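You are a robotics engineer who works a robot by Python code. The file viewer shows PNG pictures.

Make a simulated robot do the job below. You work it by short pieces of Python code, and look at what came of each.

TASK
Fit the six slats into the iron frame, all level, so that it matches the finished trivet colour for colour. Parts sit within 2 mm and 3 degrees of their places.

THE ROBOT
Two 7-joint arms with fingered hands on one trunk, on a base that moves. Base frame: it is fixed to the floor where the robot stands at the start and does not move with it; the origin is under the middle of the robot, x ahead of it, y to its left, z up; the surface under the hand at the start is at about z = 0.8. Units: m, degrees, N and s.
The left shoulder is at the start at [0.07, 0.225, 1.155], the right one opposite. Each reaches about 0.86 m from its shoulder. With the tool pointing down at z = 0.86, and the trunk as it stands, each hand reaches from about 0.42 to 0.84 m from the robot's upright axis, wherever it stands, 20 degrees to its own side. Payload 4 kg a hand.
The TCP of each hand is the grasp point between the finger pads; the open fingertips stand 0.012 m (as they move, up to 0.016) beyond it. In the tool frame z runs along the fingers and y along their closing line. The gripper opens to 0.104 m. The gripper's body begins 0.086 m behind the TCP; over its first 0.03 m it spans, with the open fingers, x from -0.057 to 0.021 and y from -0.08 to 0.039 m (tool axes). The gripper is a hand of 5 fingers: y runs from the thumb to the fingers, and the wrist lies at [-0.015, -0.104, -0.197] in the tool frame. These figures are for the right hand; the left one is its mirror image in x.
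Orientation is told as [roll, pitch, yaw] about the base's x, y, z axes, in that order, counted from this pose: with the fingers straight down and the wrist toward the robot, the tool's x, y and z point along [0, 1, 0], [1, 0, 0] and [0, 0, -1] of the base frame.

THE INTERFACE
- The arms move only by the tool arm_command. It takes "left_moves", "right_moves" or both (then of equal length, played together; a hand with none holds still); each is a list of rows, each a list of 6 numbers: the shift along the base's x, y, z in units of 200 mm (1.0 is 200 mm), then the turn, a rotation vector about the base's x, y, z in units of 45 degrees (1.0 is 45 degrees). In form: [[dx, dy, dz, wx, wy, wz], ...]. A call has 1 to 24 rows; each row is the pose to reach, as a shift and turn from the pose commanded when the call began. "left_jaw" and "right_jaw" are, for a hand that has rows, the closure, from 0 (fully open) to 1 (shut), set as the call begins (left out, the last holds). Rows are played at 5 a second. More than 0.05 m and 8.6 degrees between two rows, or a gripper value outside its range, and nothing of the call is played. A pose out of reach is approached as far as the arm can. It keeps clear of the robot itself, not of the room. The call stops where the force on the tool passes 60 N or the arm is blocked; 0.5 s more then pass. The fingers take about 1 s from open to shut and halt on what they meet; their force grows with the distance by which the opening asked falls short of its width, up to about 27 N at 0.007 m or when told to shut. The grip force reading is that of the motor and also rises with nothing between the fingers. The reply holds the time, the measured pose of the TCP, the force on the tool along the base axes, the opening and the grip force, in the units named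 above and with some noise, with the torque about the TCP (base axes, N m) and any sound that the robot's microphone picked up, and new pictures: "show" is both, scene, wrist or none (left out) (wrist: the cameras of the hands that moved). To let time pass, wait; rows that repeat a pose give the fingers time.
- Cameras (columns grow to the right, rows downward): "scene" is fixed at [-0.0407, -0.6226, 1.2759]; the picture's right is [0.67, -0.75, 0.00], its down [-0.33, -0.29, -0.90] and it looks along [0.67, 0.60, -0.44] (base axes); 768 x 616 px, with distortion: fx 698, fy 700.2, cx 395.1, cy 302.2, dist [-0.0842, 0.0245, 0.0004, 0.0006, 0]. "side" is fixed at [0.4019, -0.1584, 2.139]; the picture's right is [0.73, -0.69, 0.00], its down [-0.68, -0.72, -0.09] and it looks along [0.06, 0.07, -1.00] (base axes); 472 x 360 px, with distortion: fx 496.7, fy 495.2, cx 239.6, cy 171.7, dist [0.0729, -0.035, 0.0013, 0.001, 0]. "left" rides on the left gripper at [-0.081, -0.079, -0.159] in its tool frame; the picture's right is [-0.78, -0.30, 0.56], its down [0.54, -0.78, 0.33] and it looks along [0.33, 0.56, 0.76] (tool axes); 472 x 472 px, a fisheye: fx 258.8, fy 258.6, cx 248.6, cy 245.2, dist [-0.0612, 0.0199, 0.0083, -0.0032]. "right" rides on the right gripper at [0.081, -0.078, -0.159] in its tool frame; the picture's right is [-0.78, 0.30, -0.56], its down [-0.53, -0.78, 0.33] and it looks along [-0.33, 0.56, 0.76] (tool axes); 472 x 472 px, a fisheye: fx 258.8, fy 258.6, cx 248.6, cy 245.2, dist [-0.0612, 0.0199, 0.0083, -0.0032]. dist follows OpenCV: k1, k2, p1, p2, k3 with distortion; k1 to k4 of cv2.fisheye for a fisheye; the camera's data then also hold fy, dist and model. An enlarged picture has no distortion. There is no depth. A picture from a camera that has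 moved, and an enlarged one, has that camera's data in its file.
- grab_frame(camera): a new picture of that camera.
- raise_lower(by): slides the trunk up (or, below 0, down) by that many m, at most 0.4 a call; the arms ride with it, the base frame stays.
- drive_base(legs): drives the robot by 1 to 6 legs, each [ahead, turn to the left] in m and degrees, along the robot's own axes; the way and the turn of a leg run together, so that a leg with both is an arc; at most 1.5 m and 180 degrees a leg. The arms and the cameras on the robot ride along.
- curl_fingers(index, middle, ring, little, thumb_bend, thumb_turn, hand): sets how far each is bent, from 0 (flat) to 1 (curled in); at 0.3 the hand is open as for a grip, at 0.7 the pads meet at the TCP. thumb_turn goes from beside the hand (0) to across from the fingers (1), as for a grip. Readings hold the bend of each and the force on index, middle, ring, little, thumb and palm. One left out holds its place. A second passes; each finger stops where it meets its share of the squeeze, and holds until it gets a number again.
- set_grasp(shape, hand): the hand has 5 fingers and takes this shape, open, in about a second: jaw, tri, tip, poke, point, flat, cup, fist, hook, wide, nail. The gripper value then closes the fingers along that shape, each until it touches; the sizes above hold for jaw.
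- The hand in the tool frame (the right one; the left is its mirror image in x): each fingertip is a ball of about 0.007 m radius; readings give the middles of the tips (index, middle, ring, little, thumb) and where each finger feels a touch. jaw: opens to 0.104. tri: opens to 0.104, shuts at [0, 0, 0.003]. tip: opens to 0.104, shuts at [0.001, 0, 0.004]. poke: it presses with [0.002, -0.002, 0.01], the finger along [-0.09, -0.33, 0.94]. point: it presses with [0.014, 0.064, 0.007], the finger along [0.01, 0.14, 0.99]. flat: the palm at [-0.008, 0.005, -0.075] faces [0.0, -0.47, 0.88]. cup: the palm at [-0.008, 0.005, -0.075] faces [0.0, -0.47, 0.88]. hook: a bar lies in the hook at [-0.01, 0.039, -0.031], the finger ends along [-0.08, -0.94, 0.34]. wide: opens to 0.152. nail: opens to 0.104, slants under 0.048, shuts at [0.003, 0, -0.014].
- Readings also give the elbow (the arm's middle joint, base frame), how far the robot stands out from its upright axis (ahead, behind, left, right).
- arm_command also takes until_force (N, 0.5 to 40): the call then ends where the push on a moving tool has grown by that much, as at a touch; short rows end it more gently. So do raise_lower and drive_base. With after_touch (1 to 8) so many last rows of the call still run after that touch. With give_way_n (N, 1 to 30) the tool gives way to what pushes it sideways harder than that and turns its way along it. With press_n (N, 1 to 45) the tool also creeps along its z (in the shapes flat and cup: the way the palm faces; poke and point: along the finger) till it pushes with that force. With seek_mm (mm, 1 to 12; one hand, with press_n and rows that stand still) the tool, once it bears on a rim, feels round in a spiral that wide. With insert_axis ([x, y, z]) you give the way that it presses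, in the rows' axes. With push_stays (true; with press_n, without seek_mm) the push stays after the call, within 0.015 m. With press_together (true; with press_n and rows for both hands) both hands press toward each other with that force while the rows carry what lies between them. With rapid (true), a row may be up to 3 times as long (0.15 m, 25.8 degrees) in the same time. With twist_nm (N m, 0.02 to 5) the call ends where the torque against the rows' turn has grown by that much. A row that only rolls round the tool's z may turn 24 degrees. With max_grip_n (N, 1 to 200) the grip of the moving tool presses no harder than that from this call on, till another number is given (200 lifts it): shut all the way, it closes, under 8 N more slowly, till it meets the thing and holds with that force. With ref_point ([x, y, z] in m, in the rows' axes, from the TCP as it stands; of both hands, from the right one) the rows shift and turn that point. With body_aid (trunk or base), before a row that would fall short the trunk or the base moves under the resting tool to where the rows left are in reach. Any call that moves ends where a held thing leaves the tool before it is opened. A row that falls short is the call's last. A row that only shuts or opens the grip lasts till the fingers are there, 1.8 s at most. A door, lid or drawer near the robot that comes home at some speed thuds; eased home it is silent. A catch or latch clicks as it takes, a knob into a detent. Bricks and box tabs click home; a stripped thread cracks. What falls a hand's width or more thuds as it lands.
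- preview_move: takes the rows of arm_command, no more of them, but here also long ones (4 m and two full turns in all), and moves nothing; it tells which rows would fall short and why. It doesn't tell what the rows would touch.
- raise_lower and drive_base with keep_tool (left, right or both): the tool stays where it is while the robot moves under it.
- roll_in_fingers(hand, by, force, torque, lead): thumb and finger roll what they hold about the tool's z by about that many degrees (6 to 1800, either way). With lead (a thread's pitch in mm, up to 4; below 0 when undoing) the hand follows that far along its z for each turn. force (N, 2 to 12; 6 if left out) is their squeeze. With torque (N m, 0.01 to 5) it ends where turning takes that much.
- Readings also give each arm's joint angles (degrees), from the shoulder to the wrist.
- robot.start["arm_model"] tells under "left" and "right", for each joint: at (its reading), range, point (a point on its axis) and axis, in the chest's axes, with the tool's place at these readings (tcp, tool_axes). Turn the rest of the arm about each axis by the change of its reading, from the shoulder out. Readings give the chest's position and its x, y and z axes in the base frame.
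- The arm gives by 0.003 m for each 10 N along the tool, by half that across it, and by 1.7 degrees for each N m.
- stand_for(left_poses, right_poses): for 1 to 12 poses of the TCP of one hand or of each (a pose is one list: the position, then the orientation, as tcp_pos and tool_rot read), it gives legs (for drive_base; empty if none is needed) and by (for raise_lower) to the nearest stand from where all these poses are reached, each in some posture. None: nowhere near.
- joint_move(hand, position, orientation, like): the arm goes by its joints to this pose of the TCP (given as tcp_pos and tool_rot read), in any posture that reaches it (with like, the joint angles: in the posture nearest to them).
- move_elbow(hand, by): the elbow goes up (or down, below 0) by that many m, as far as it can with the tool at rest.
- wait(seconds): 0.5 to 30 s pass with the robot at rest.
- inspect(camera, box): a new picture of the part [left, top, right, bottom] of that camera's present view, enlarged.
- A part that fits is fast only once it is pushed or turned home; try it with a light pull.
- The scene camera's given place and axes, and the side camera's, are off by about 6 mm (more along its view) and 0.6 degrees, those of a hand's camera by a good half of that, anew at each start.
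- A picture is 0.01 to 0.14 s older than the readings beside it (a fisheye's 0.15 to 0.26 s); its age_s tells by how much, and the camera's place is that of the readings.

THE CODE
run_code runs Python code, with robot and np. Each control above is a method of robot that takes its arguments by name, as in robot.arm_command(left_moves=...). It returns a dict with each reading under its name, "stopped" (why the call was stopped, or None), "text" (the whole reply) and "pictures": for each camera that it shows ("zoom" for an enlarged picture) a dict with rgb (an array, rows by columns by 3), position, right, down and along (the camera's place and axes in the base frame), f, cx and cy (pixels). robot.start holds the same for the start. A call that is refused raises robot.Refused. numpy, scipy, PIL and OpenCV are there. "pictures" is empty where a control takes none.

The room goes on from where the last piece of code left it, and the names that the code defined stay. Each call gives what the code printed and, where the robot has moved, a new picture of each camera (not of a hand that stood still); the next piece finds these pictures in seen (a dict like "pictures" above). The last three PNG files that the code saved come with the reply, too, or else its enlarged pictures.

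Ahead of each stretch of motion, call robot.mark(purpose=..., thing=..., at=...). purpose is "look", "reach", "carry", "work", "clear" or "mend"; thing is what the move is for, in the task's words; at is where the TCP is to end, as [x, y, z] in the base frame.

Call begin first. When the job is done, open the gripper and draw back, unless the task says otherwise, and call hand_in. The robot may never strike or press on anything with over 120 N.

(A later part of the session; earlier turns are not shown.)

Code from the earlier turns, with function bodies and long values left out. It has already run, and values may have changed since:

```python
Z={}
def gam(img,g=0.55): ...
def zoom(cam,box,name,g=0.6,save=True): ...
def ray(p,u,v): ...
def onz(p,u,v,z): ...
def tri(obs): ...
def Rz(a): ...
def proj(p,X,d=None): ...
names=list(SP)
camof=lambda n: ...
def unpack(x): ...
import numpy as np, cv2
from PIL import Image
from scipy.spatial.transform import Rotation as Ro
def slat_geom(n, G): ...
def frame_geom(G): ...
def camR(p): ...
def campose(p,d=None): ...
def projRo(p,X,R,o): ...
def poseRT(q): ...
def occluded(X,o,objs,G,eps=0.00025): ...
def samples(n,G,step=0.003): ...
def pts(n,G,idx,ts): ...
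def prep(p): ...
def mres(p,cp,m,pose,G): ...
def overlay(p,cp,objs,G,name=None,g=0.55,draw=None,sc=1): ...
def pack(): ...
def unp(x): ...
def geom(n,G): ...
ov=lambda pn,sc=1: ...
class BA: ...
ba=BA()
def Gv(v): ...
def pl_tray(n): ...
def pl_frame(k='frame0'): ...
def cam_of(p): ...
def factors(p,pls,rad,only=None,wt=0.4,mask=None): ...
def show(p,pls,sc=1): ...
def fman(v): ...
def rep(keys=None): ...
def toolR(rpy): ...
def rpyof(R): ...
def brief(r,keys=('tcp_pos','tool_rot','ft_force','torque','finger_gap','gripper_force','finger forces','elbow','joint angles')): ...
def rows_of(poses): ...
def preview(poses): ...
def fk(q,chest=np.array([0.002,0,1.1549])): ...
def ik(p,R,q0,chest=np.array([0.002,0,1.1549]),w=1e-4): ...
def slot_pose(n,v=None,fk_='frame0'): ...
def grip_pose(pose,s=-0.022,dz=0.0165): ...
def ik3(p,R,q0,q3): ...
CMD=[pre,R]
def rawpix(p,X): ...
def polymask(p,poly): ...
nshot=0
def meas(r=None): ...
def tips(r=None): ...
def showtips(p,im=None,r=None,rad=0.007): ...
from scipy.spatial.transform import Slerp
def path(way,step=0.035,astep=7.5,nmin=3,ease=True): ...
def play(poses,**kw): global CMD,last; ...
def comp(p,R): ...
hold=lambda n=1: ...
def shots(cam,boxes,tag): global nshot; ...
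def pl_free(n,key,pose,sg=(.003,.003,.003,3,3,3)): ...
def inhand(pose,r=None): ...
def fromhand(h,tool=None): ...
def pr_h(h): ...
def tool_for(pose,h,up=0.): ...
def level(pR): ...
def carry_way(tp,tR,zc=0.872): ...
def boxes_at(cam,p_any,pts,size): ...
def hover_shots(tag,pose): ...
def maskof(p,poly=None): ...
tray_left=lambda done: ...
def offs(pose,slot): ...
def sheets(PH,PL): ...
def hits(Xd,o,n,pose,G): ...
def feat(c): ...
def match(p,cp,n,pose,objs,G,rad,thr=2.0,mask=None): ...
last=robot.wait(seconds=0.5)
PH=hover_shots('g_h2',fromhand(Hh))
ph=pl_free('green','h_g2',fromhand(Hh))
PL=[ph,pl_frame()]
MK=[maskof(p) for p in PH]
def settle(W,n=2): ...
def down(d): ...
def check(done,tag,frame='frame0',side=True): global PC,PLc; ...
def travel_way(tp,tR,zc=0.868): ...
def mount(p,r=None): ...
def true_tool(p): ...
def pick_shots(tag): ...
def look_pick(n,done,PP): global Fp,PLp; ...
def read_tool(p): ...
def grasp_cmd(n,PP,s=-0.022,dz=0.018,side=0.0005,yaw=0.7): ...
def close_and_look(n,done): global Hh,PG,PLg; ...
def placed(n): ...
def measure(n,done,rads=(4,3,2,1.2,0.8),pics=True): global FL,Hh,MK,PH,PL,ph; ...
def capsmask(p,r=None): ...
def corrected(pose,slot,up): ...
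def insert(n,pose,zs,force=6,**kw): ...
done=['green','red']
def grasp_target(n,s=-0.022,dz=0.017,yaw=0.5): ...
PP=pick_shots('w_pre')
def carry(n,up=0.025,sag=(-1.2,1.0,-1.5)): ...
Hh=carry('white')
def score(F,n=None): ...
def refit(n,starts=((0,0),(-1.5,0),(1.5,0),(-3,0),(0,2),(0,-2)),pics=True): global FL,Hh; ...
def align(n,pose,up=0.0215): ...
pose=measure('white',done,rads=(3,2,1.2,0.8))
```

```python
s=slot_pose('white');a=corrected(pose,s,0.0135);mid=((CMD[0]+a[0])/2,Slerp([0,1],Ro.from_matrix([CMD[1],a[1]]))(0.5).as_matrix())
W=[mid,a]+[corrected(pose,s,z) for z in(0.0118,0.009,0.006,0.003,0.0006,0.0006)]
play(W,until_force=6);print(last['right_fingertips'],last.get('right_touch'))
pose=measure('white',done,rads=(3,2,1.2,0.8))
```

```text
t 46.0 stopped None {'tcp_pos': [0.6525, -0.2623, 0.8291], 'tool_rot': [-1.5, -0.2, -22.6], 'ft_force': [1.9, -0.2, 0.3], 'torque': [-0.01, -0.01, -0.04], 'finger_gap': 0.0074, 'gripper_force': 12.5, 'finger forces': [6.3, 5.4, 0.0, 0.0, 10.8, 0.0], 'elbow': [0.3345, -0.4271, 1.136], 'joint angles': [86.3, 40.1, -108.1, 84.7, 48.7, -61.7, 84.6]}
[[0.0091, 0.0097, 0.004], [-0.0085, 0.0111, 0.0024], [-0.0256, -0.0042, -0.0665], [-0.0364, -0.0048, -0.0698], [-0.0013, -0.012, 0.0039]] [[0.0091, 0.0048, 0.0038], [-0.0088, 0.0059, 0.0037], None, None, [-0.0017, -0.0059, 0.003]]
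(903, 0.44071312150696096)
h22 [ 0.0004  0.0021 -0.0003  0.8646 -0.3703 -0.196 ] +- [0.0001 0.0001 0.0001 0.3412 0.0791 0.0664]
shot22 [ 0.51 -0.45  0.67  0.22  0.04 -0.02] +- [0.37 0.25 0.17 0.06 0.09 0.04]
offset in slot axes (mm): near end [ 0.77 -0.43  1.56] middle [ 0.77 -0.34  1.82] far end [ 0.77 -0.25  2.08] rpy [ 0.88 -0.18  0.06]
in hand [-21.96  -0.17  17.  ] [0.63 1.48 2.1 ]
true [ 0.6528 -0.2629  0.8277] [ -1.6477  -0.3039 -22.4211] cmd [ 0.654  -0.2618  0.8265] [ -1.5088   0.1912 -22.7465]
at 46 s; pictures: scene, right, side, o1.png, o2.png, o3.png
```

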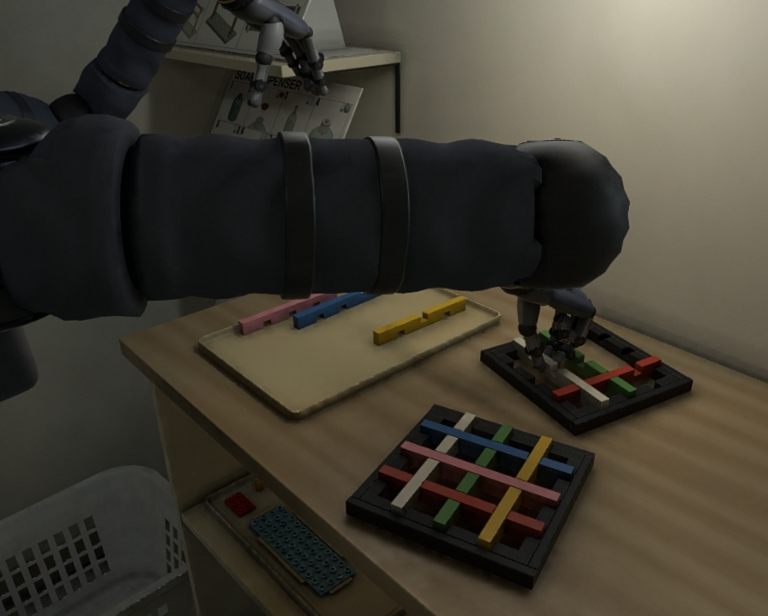

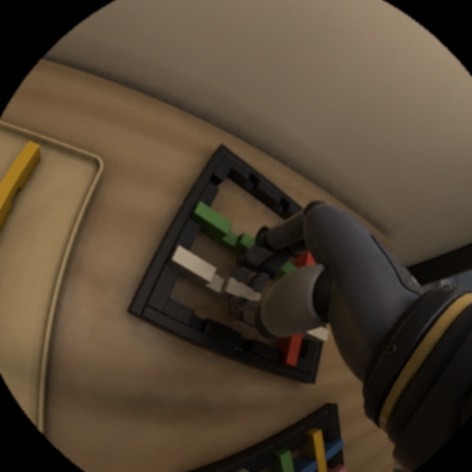

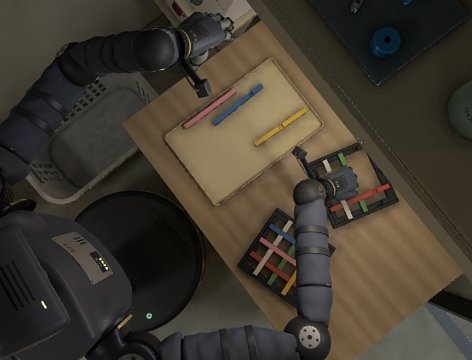

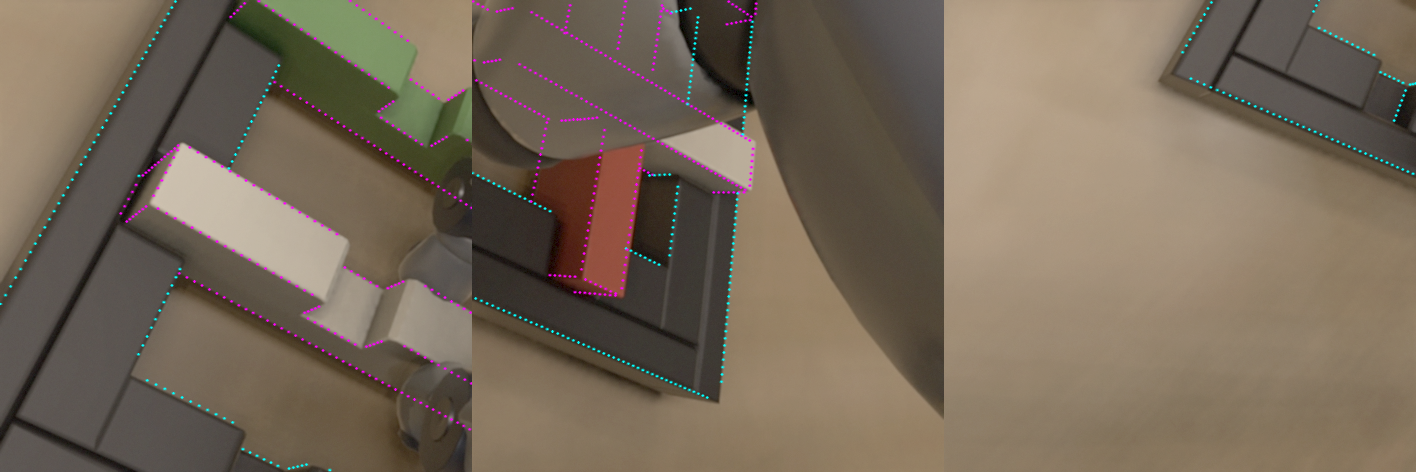

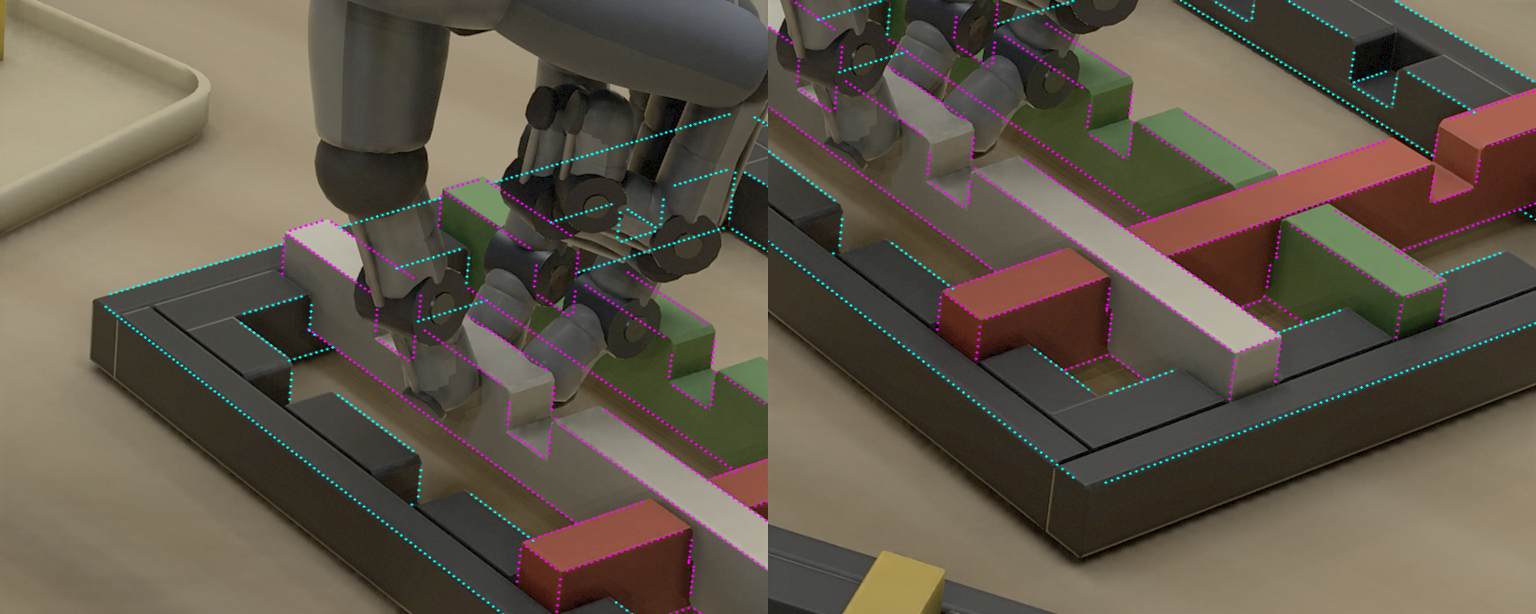

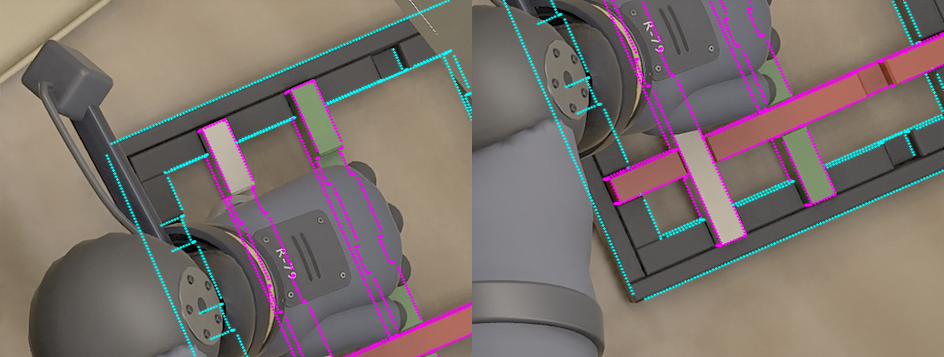

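```python
robot.mark(purpose='clear',thing='white slat',at=(CMD[0]+[0,0,0.04]).tolist())
play([down(0.001)],right_jaw=0.80);print(last['right_fingertips'],last.get('right_touch'))
done=['green','red','white']
def go_pick(n,s=-0.022,dz=0.017,comp=(0.0005,-0.0003,0),jaw=None):
    global PP
    gp,gR=grasp_target(n,s=s,dz=dz);gp=gp+comp;print(gp,rpyof(gR))
    W=path(travel_way(gp+[0,0,0.026],gR),step=0.032,astep=7.8)+[(gp+[0,0,z],gR) for z in(0.020,0.013,0.005,0.0)];print(len(W))
    r=robot.preview_move(right_moves=rows_of(W));print(r['text'].split('\n')[0]);assert 'every row' in r['text']
    robot.mark(purpose='reach',thing=n+' slat',at=gp.tolist())
    play(W,**({} if jaw is None else dict(right_jaw=jaw)));print(last['right_fingertips'],last.get('right_touch'))
    PP=pick_shots(n+'_pre');tp,tR=look_pick(n,done,PP);R,t=pl_tray(n)[2](ba.v);pr_h((tR.T@R,tR.T@(t-tp)))
go_pick('blue',comp=(0.001,-0.0003,0))
check(done,'c3')
Image.fromarray(np.hstack([show(PC[0],PLc),show(PC[2],PLc)])).save('o2.png')
```

```text
t 46.7 stopped None {'tcp_pos': [0.6522, -0.2617, 0.8262], 'tool_rot': [-1.5, -0.2, -22.6], 'ft_force': [-0.1, 0.3, -0.6], 'torque': [-0.01, 0.0, 0.01], 'finger_gap': 0.0103, 'gripper_force': 0.1, 'finger forces': [0.1, 0.0, 0.0, 0.1, 0.0, 0.0], 'elbow': [0.3348, -0.4233, 1.1337], 'joint angles': [86.1, 40.0, -108.1, 84.7, 48.6, -61.7, 84.8]}
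[[0.009, 0.013, 0.0043], [-0.0088, 0.0134, 0.0033], [-0.0256, -0.0042, -0.0665], [-0.0364, -0.0048, -0.0698], [-0.0012, -0.014, 0.0031]] None
[0.5897 0.0666 0.8237] [ 0.      0.     85.4178]
21
every row is in reach
t 51.3 stopped None {'tcp_pos': [0.5886, 0.0677, 0.8255], 'tool_rot': [-0.2, -0.3, 85.6], 'ft_force': [-0.7, -0.7, 1.6], 'torque': [0.06, -0.01, 0.01], 'finger_gap': 0.0199, 'gripper_force': 0.0, 'finger forces': [0.0, 1.9, 0.0, 0.1, 0.0, 0.1], 'elbow': [0.3892, -0.2637, 1.0859], 'joint angles': [77.8, 10.3, -94.3, 60.7, 108.8, -49.2, -46.0]}
[[0.0094, 0.0174, 0.0036], [-0.0089, 0.0168, 0.004], [-0.0247, -0.0073, -0.0544], [-0.0362, -0.0077, -0.0616], [-0.0003, -0.0193, 0.0028]] [None, [-0.0089, 0.0321, 0.0019], None, None, None]
(808, 0.9054568160764744)
shot23 [ 0.64 -1.28 -3.15 -0.02  0.02  0.12] +- [0.37 0.35 0.18 0.09 0.1  0.07]
true [0.588  0.0672 0.8266] [-0.2695 -0.3408 85.2922] meas [0.5886 0.0677 0.8255] cmd [0.5897 0.0666 0.8237] [ 0.      0.     85.4178]
in hand [-22.72  -2.39  20.  ] [-0.34  0.27 -0.37]
(4110, 0.26304494135264866) frame moved [ 0.0309  0.013   0.     -0.0268]
green offset in slot axes (mm): near end [0.02 0.   0.4 ] middle [ 0.02 -0.    0.44] far end [ 0.02 -0.    0.49] rpy [ 0.02 -0.03 -0.  ]
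red offset in slot axes (mm): near end [-0.26 -0.27  0.4 ] middle [-0.26 -0.02  0.48] far end [-0.26  0.22  0.57] rpy [ 0.5  -0.06  0.16]
white offset in slot axes (mm): near end [ 0.44 -0.37  0.36] middle [ 0.44 -0.2   0.37] far end [ 0.44 -0.03  0.37] rpy [ 0.43 -0.    0.12]
at 51 s; pictures: scene, right, side, o1.png, o2.png
```

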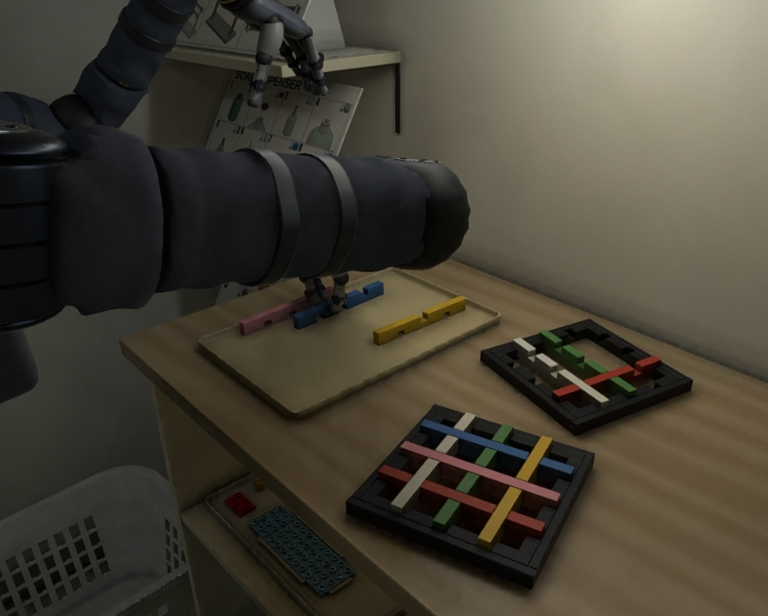

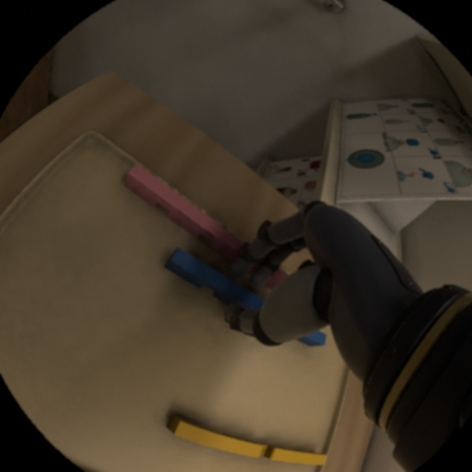

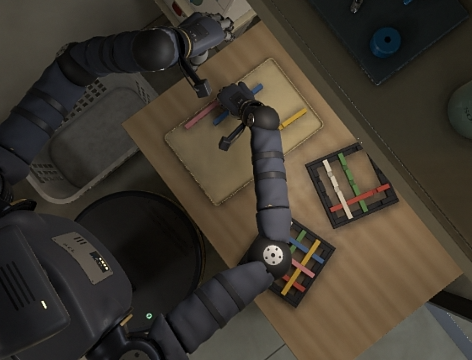

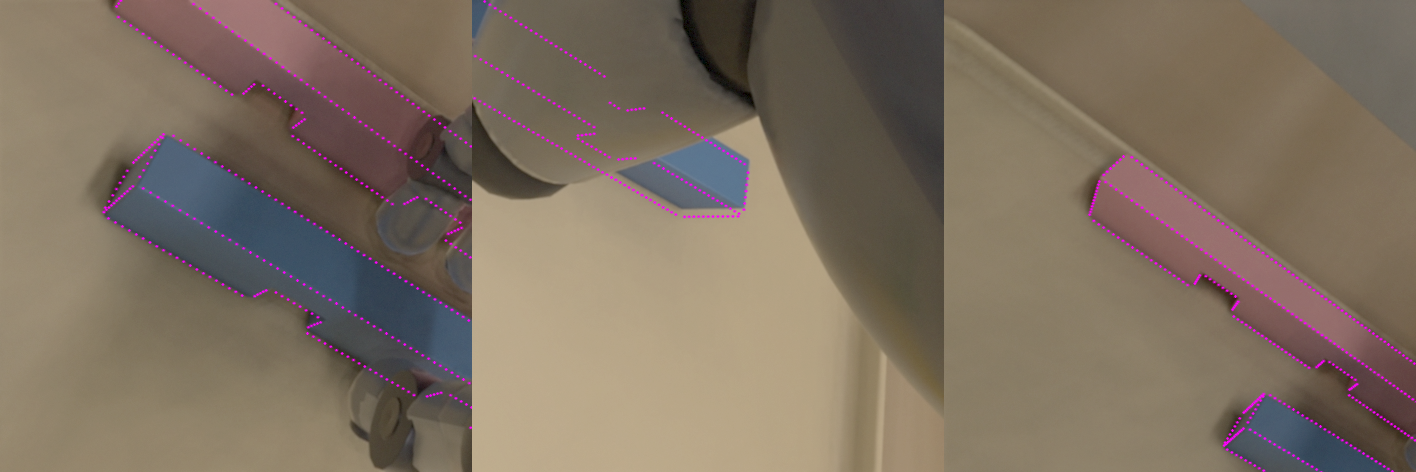

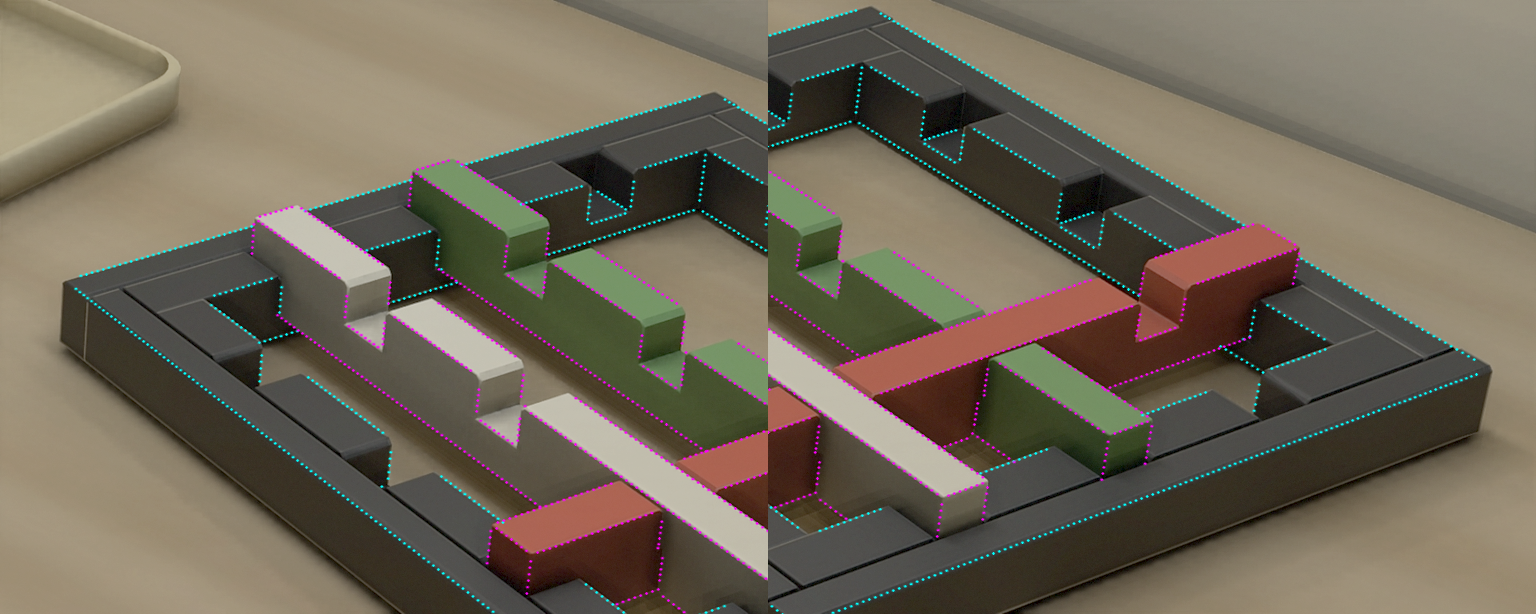

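```python
Sx=shots('scene',[[262,250,390,352]],'b_at');Lx=shots('left',[[335,270,415,350]],'b_atl');Tx=shots('side',[[178,78,257,138]],'b_att')
PLx=tray_left(done)
Image.fromarray(showtips(Sx[0],show(Sx[0],PLx))).save('o1.png')
Image.fromarray(np.hstack([showtips(Lx[0],show(Lx[0],PLx)),gam(Lx[0]['rgb'],.5)])).save('o2.png')
Image.fromarray(show(Tx[0],PLx,sc=2)).save('o3.png')
print(last['text'][last['text'].find('right_tcp'):])
```

```text
right_tcp_pos: [0.5886, 0.0677, 0.8255]
right_tool_rot: [-0.2, -0.3, 85.6]
right_ft_force: [-0.7, -0.7, 1.6]
right_torque: [0.06, -0.01, 0.01]
right_finger_gap: 0.0199
right_gripper_force: 0.0
right_shape: tri
right_bend: [0.62, 0.62, 0.95, 0.96, 0.63, 1.0]
right_finger forces: [0.0, 1.9, 0.0, 0.1, 0.0, 0.1]
right_fingertips: [[0.0094, 0.0174, 0.0036], [-0.0089, 0.0168, 0.004], [-0.0247, -0.0073, -0.0544], [-0.0362, -0.0077, -0.0616], [-0.0003, -0.0193, 0.0028]]
right_touch: [-, [-0.0089, 0.0321, 0.0019], -, -, -]
right_joint angles: [77.8, 10.3, -94.3, 60.7, 108.8, -49.2, -46.0]
right_elbow: [0.3892, -0.2637, 1.0859]
right joints allow a turn about the tool's z of: [20.0, -30.0]
trunk travel left (down, up): [-0.654, 0.286]
robot x, y, heading: [-0.0, -0.0007, -0.1]
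stands out: [0.672, 0.27, 0.395, 0.335]
chest position: [-0.0008, -0.0002, 1.1578]
chest axes: [[1.0, 0.0, -0.0001], [0.0, 1.0, 0.0], [0.0001, 0.0, 1.0]]
at 51 s; pictures: o1.png, o2.png, o3.png
```

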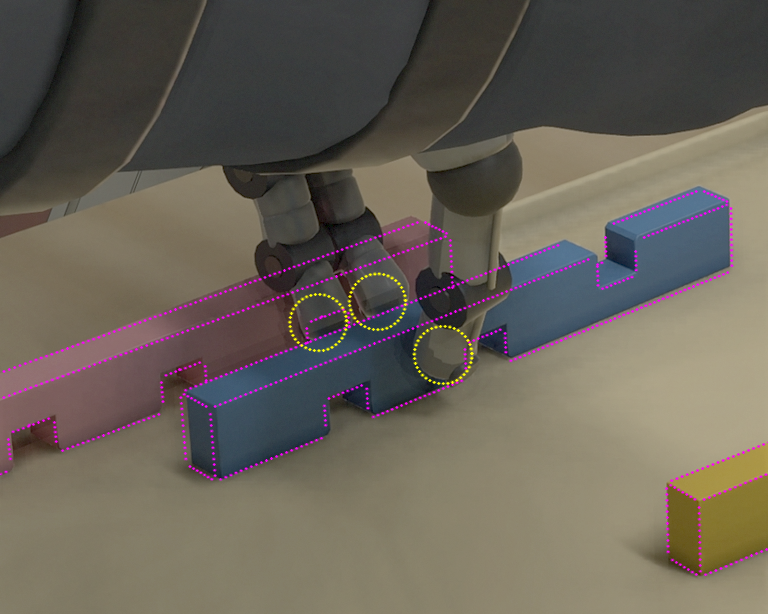

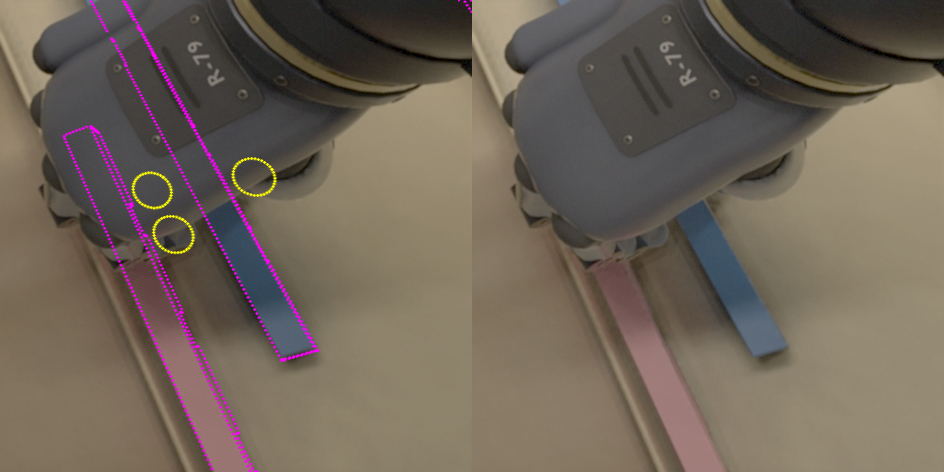

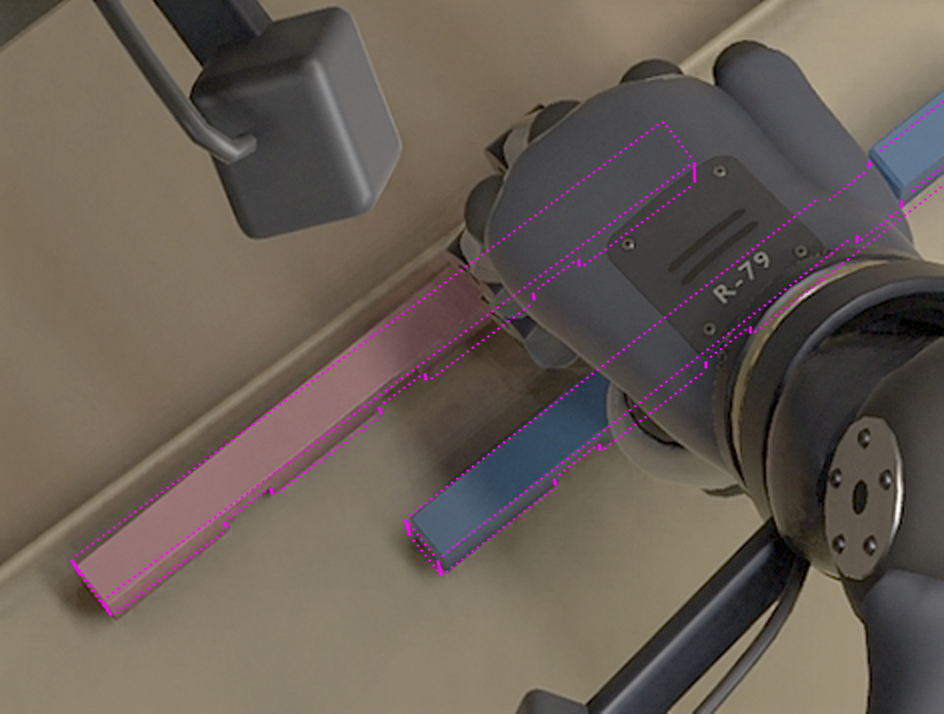

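```python
play(hold(1),right_jaw=1.0,max_grip_n=12);print(last['right_fingertips'],last.get('right_touch'))
def look_held(n,done):
    global Hh,PG,PLg
    PG=pick_shots(n+'_shut');key=n+'_g%d'%nshot;pg=pl_free(n,key,pl_tray(n)[2](ba.v),sg=(.002,.002,.0002,1,.2,2))
    rest=[m for m in names if m not in done+[n]];oth=[pl_free(m,key+m,pl_tray(m)[2](ba.v),sg=(.002,.002,.0001,1,.1,2)) for m in rest];PLg=[pg]+oth
    PS=shots('scene',boxes_at('scene',Z['f1'],pl_tray(n)[2](ba.v)[1]+np.array([[-.04,0.01,.01],[.04,-0.02,.01]]),128),n+'_shs')+shots('side',[[178,78,257,138],[215,80,294,140]],n+'_sht')
    mk=[maskof(p) for p in PG+PS]
    for rad in(4,2.5,1.2,0.8):
        F=sum([factors(p,PLg,rad,mask=m) for p,m in zip(PG+PS,mk)],[]);q=ba.solve(F,free=[key,PG[0]['shot']]+[key+m for m in rest],it=4,c=5 if rad>2 else 1)
    print(q);rep([key,PG[0]['shot']]+[key+m for m in rest]);tp,tR=true_tool(PG[0]);pose=pg[2](ba.v);Hh=(tR.T@pose[0],tR.T@(pose[1]-tp));pr_h(Hh)
    print('true',tp,rpyof(tR),'cmd',CMD[0],rpyof(CMD[1]))
    Image.fromarray(np.hstack([show(p,PLg) for p in PG[:3]])).save('o1.png');Image.fromarray(np.hstack([show(p,PLg) for p in PS[:2]])).save('o2.png')
look_held('blue',done)
```

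```text
t 52.6 stopped None {'tcp_pos': [0.5873, 0.0672, 0.8257], 'tool_rot': [-0.2, -0.2, 85.6], 'ft_force': [-0.6, -0.5, 1.5], 'torque': [0.07, -0.02, 0.01], 'finger_gap': 0.0077, 'gripper_force': 12.2, 'finger forces': [5.7, 6.6, 0.0, 0.1, 11.0, 0.0], 'elbow': [0.3927, -0.2639, 1.0865], 'joint angles': [77.7, 10.3, -94.4, 60.7, 108.8, -49.2, -46.1]}
[[0.0091, 0.0104, 0.004], [-0.0091, 0.0126, 0.0032], [-0.0254, -0.0069, -0.0589], [-0.0365, -0.0075, -0.0649], [-0.0004, -0.0105, 0.0031]] [[0.0098, 0.0059, 0.0043], [-0.0091, 0.0069, 0.0032], None, None, [-0.0002, -0.0052, 0.0032]]
(1677, 0.46262699223395676)
blue_g25 [ 0.0011  0.002   0.0001 -1.2388  0.0403  1.3861] +- [0.0001 0.0001 0.0001 0.3717 0.0859 0.0691]
shot25 [ 1.42  0.79  0.17 -0.19 -0.03  0.02] +- [0.34 0.37 0.24 0.1  0.09 0.07]
blue_g25yellow [ 0.0001 -0.     -0.     -0.0829 -0.038  -0.1702] +- [0.0001 0.0002 0.0001 0.3155 0.0721 0.0683]
blue_g25pink [-0.0004 -0.0018  0.      0.567  -0.0012  0.4255] +- [0.0002 0.0003 0.0001 0.8431 0.0979 0.357 ]
in hand [-22.77  -0.26  17.44] [-1.39  0.28  0.87]
true [0.589  0.0669 0.8241] [-0.2239 -0.1555 85.4306] cmd [0.5897 0.0666 0.8237] [ 0.      0.     85.4178]
at 53 s; pictures: scene, right, side, o1.png, o2.png
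```

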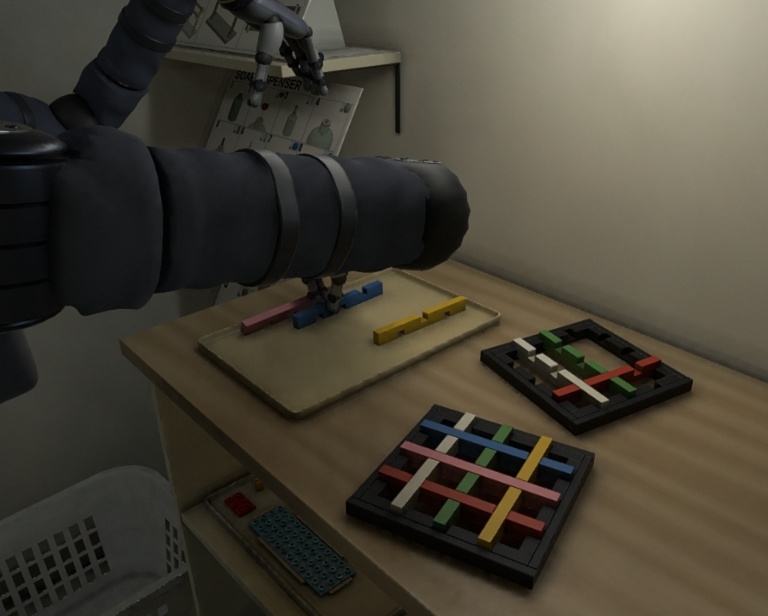

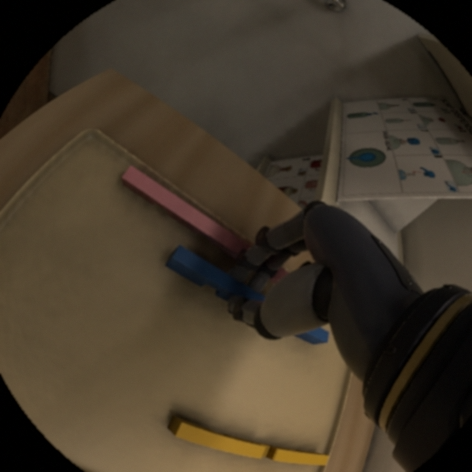

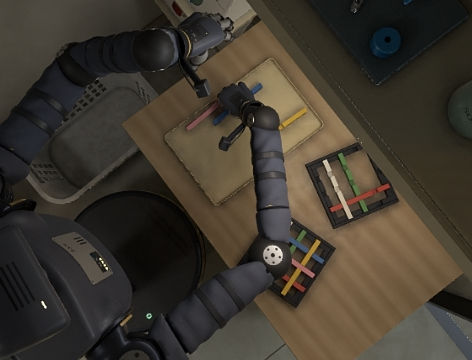

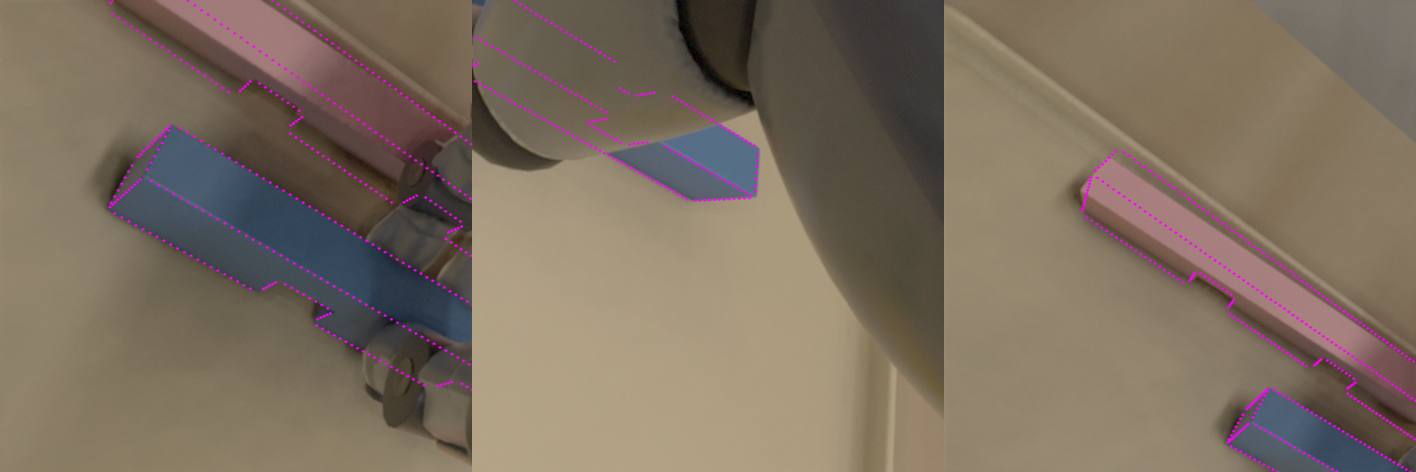

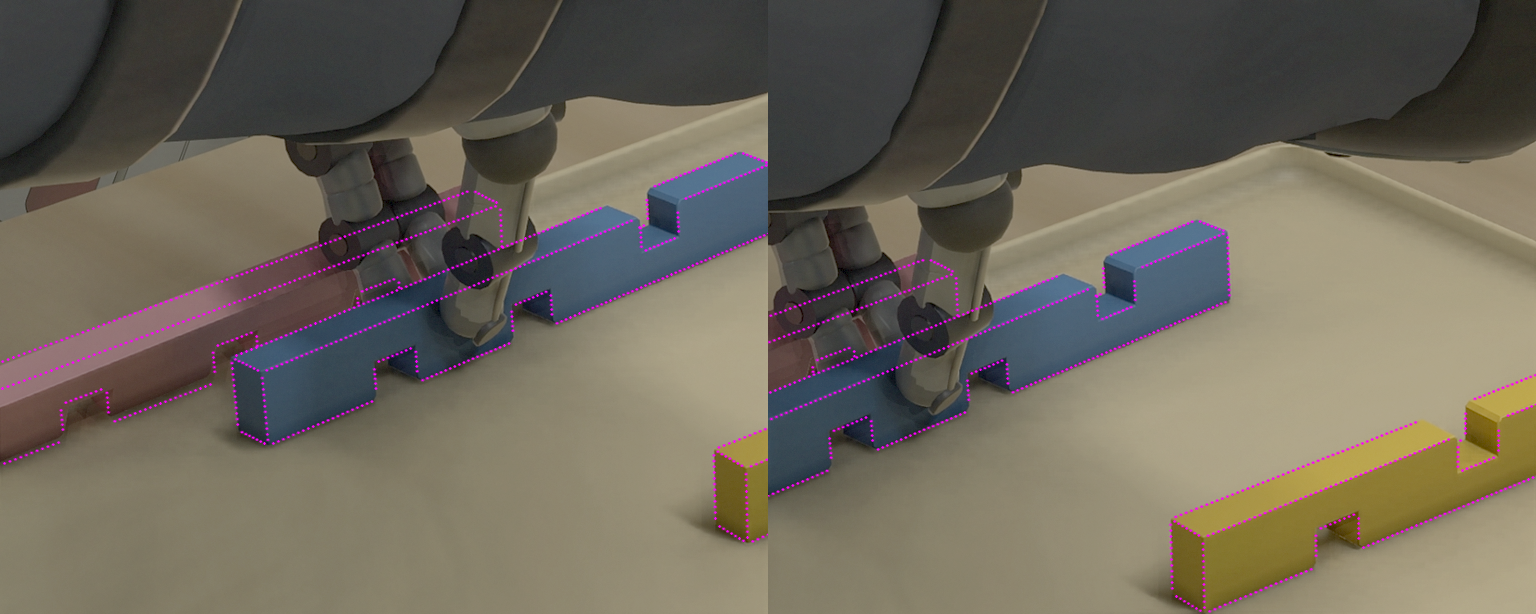

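```python
PX=shots('right',[[110,155,200,245],[170,180,260,270]],'pk_r')+shots('scene',[[228,262,356,364]],'pk_s')+shots('side',[[178,85,250,140]],'pk_t')+shots('left',[[335,310,415,390]],'pk_l')
R,t=pl_tray('pink')[2](ba.v);res_=[]
for k in set(p['shot'] for p in PX if p['cam']=='right'): ba.v[k]=ba.v[PG[0]['shot']].copy()
mk=[maskof(p) for p in PX]
for roll in(10,18,26,34):
    Rr=Ro.from_euler('x',roll,degrees=True).as_matrix();piv=np.array([0,-.0059,0]);pose0=(R@Rr,t+R@(piv-Rr@piv))
    pp=pl_free('pink','pk',pose0,sg=(.002,.004,.002,10,.3,2));PLx=[pp,PLg[0]]
    for rad in(4,2.5,1.2,0.8):
        F=sum([factors(p,PLx,rad,mask=m,only=['pink']) for p,m in zip(PX,mk)],[]);q=ba.solve(F,free=['pk'],it=4,c=5 if rad>2 else 1)
    Rp,tp_=pp[2](ba.v);print(roll,round(score(F)),Ro.from_matrix(R.T@Rp).as_euler('xyz',degrees=True),R.T@(tp_+Rp@piv-t-R@piv)*1000);res_.append((score(F),(Rp,tp_)))
best=max(res_,key=lambda a:a[0])[1];PLx=[('pink',[],lambda v:best),PLg[0]]
Image.fromarray(np.hstack([show(PX[i],PLx) for i in(0,1,4)])).save('o1.png');Image.fromarray(show(PX[2],PLx)).save('o2.png')
```

```text
10 208 [19.9798 -0.4087  2.5106] [0.358  1.9441 0.5622]
18 205 [20.0662 -0.5742  2.4545] [0.4111 1.9212 0.6749]
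26 203 [20.0505 -0.721   2.3827] [0.4516 1.848  0.8139]
34 198 [19.9915 -0.8321  2.2912] [0.4893 1.7356 0.994 ]
at 53 s; pictures: o1.png, o2.png
```

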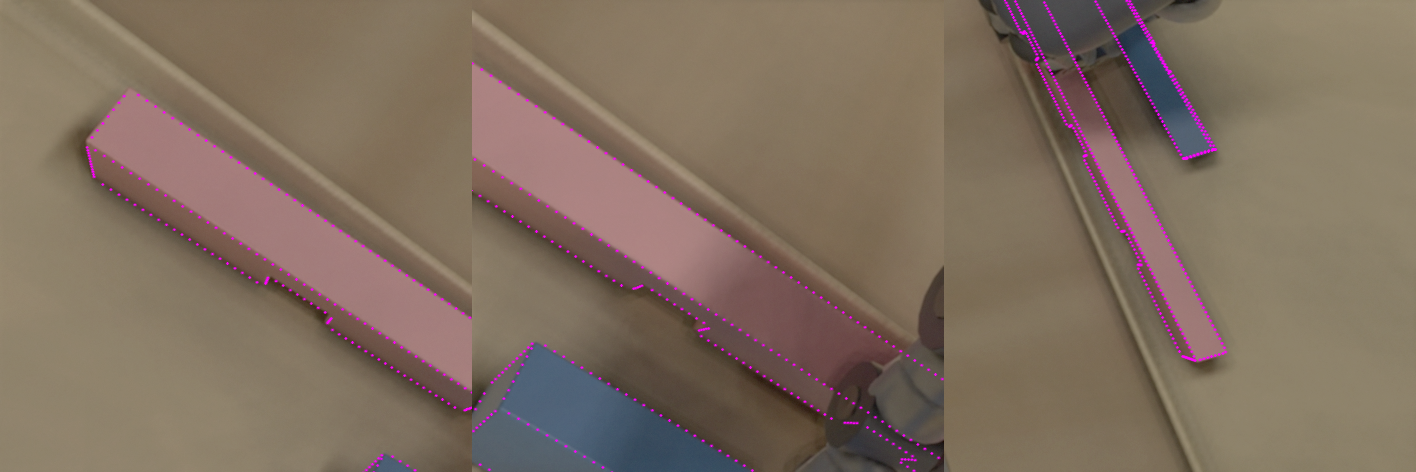

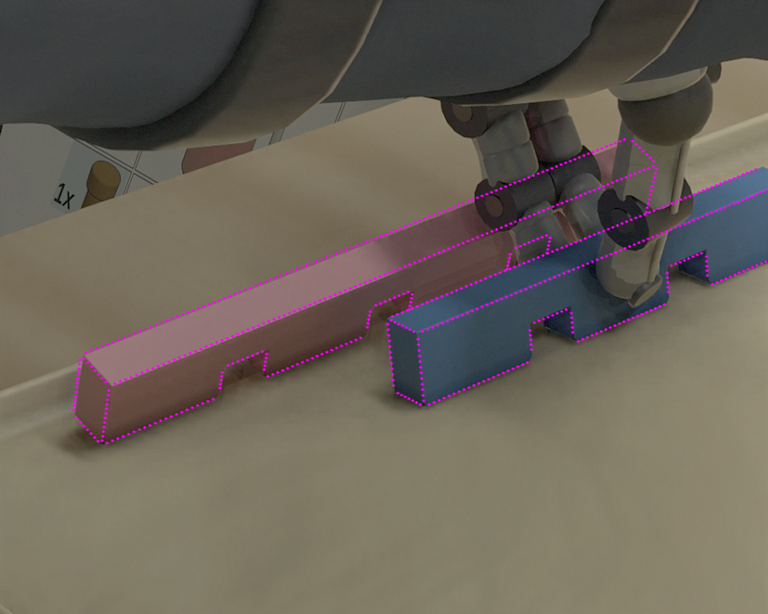

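```python
def carry(n,up=0.026,sag=(0,0.5,0),first=None):
    global CMD
    h=(Hh[0]@Ro.from_euler('xyz',sag,degrees=True).as_matrix(),Hh[1])
    tp,tR=tool_for(slot_pose(n),h,up);print(tp,rpyof(tR));C0=list(CMD);W0=[]
    if first: W0=[(C0[0]+d,C0[1]) for d in first];CMD=list(W0[-1])
    W=W0+settle(path(carry_way(tp,tR),step=0.03,astep=7.8),3);CMD=C0;print(len(W))
    r=robot.preview_move(right_moves=rows_of(W));print(r['text'].split('\n')[0]);assert 'every row' in r['text']
    robot.mark(purpose='carry',thing=n+' slat',at=tool_for(slot_pose(n),h)[0].tolist())
    play(W);print(last['right_fingertips'],last.get('right_touch'),[l for l in last['text'].split('\n') if 'sound' in l or 'heard' in l]);return h
Hh=carry('blue',first=[np.array(d) for d in([0,.001,.0015],[0,.0025,.004],[0,.003,.009])])
pose=measure('blue',done,rads=(6,4,3,2,1.2,0.8),pics=False)
pose=refit('blue',starts=((0,0),(-1.5,0),(1.5,0),(0,2),(0,-2)))
```

```text
[ 0.6797 -0.249   0.8526] [-0.7604 -1.4019 68.7516]
20
every row is in reach
t 56.8 stopped None {'tcp_pos': [0.6782, -0.2502, 0.8545], 'tool_rot': [-1.2, -1.5, 69.0], 'ft_force': [-0.3, -0.4, -1.0], 'torque': [-0.03, 0.0, 0.04], 'finger_gap': 0.0078, 'gripper_force': 12.1, 'finger forces': [5.7, 5.3, 0.1, 0.1, 10.7, 0.1], 'elbow': [0.3449, -0.3949, 1.0963], 'joint angles': [76.4, 34.7, -83.2, 46.3, 118.0, -62.8, -69.4]}
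[[0.0083, 0.0115, 0.0039], [-0.0092, 0.0101, 0.0026], [-0.0253, -0.0047, -0.0655], [-0.0374, -0.0049, -0.0697], [-0.0004, -0.0105, 0.0031]] [[0.0078, 0.0058, 0.0033], [-0.0095, 0.0056, 0.003], None, None, [-0.0002, -0.0063, 0.0035]] []
(1091, 0.39714081486097236)
h28 [ 0.001  -0.      0.0005  0.6291  0.199  -0.351 ] +- [0.0001 0.0001 0.0001 0.3298 0.0837 0.0511]
shot28 [ 0.78  0.64 -0.19  0.11  0.11  0.02] +- [0.29 0.27 0.17 0.07 0.07 0.04]
offset in slot axes (mm): near end [-1.26 -0.59 25.68] middle [-1.26 -0.52 25.86] far end [-1.26 -0.44 26.04] rpy [ 0.55 -0.12  0.05]
in hand [-22.77  -0.39  17.59] [-0.92  1.02  0.49]
true [ 0.6782 -0.2491  0.8525] [-1.1296 -1.4757 69.1756] cmd [ 0.6797 -0.249   0.8526] [-0.7604 -1.4019 68.7516]
  start 0 0 371 [ 0.67  0.18 -0.36]
  start -1.5 0 371 [ 0.66  0.17 -0.36]
  start 1.5 0 371 [ 0.66  0.17 -0.36]
  start 0 2 372 [ 0.67  0.17 -0.36]
  start 0 -2 372 [ 0.66  0.17 -0.36]
(1090, 0.3993064560596097)
h28 [ 0.001  -0.      0.0005  0.6286  0.2005 -0.3499] +- [0.0001 0.0001 0.0001 0.3299 0.0839 0.0511]
shot28 [ 0.8   0.65 -0.19  0.11  0.11  0.02] +- [0.29 0.27 0.17 0.07 0.07 0.04]
offset in slot axes (mm): near end [-1.26 -0.59 25.68] middle [-1.26 -0.51 25.86] far end [-1.26 -0.43 26.04] rpy [ 0.55 -0.12  0.05]
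in hand [-22.77  -0.39  17.59] [-0.92  1.02  0.49]
at 57 s; pictures: scene, right, side, o1.png, o2.png, o3.png
```

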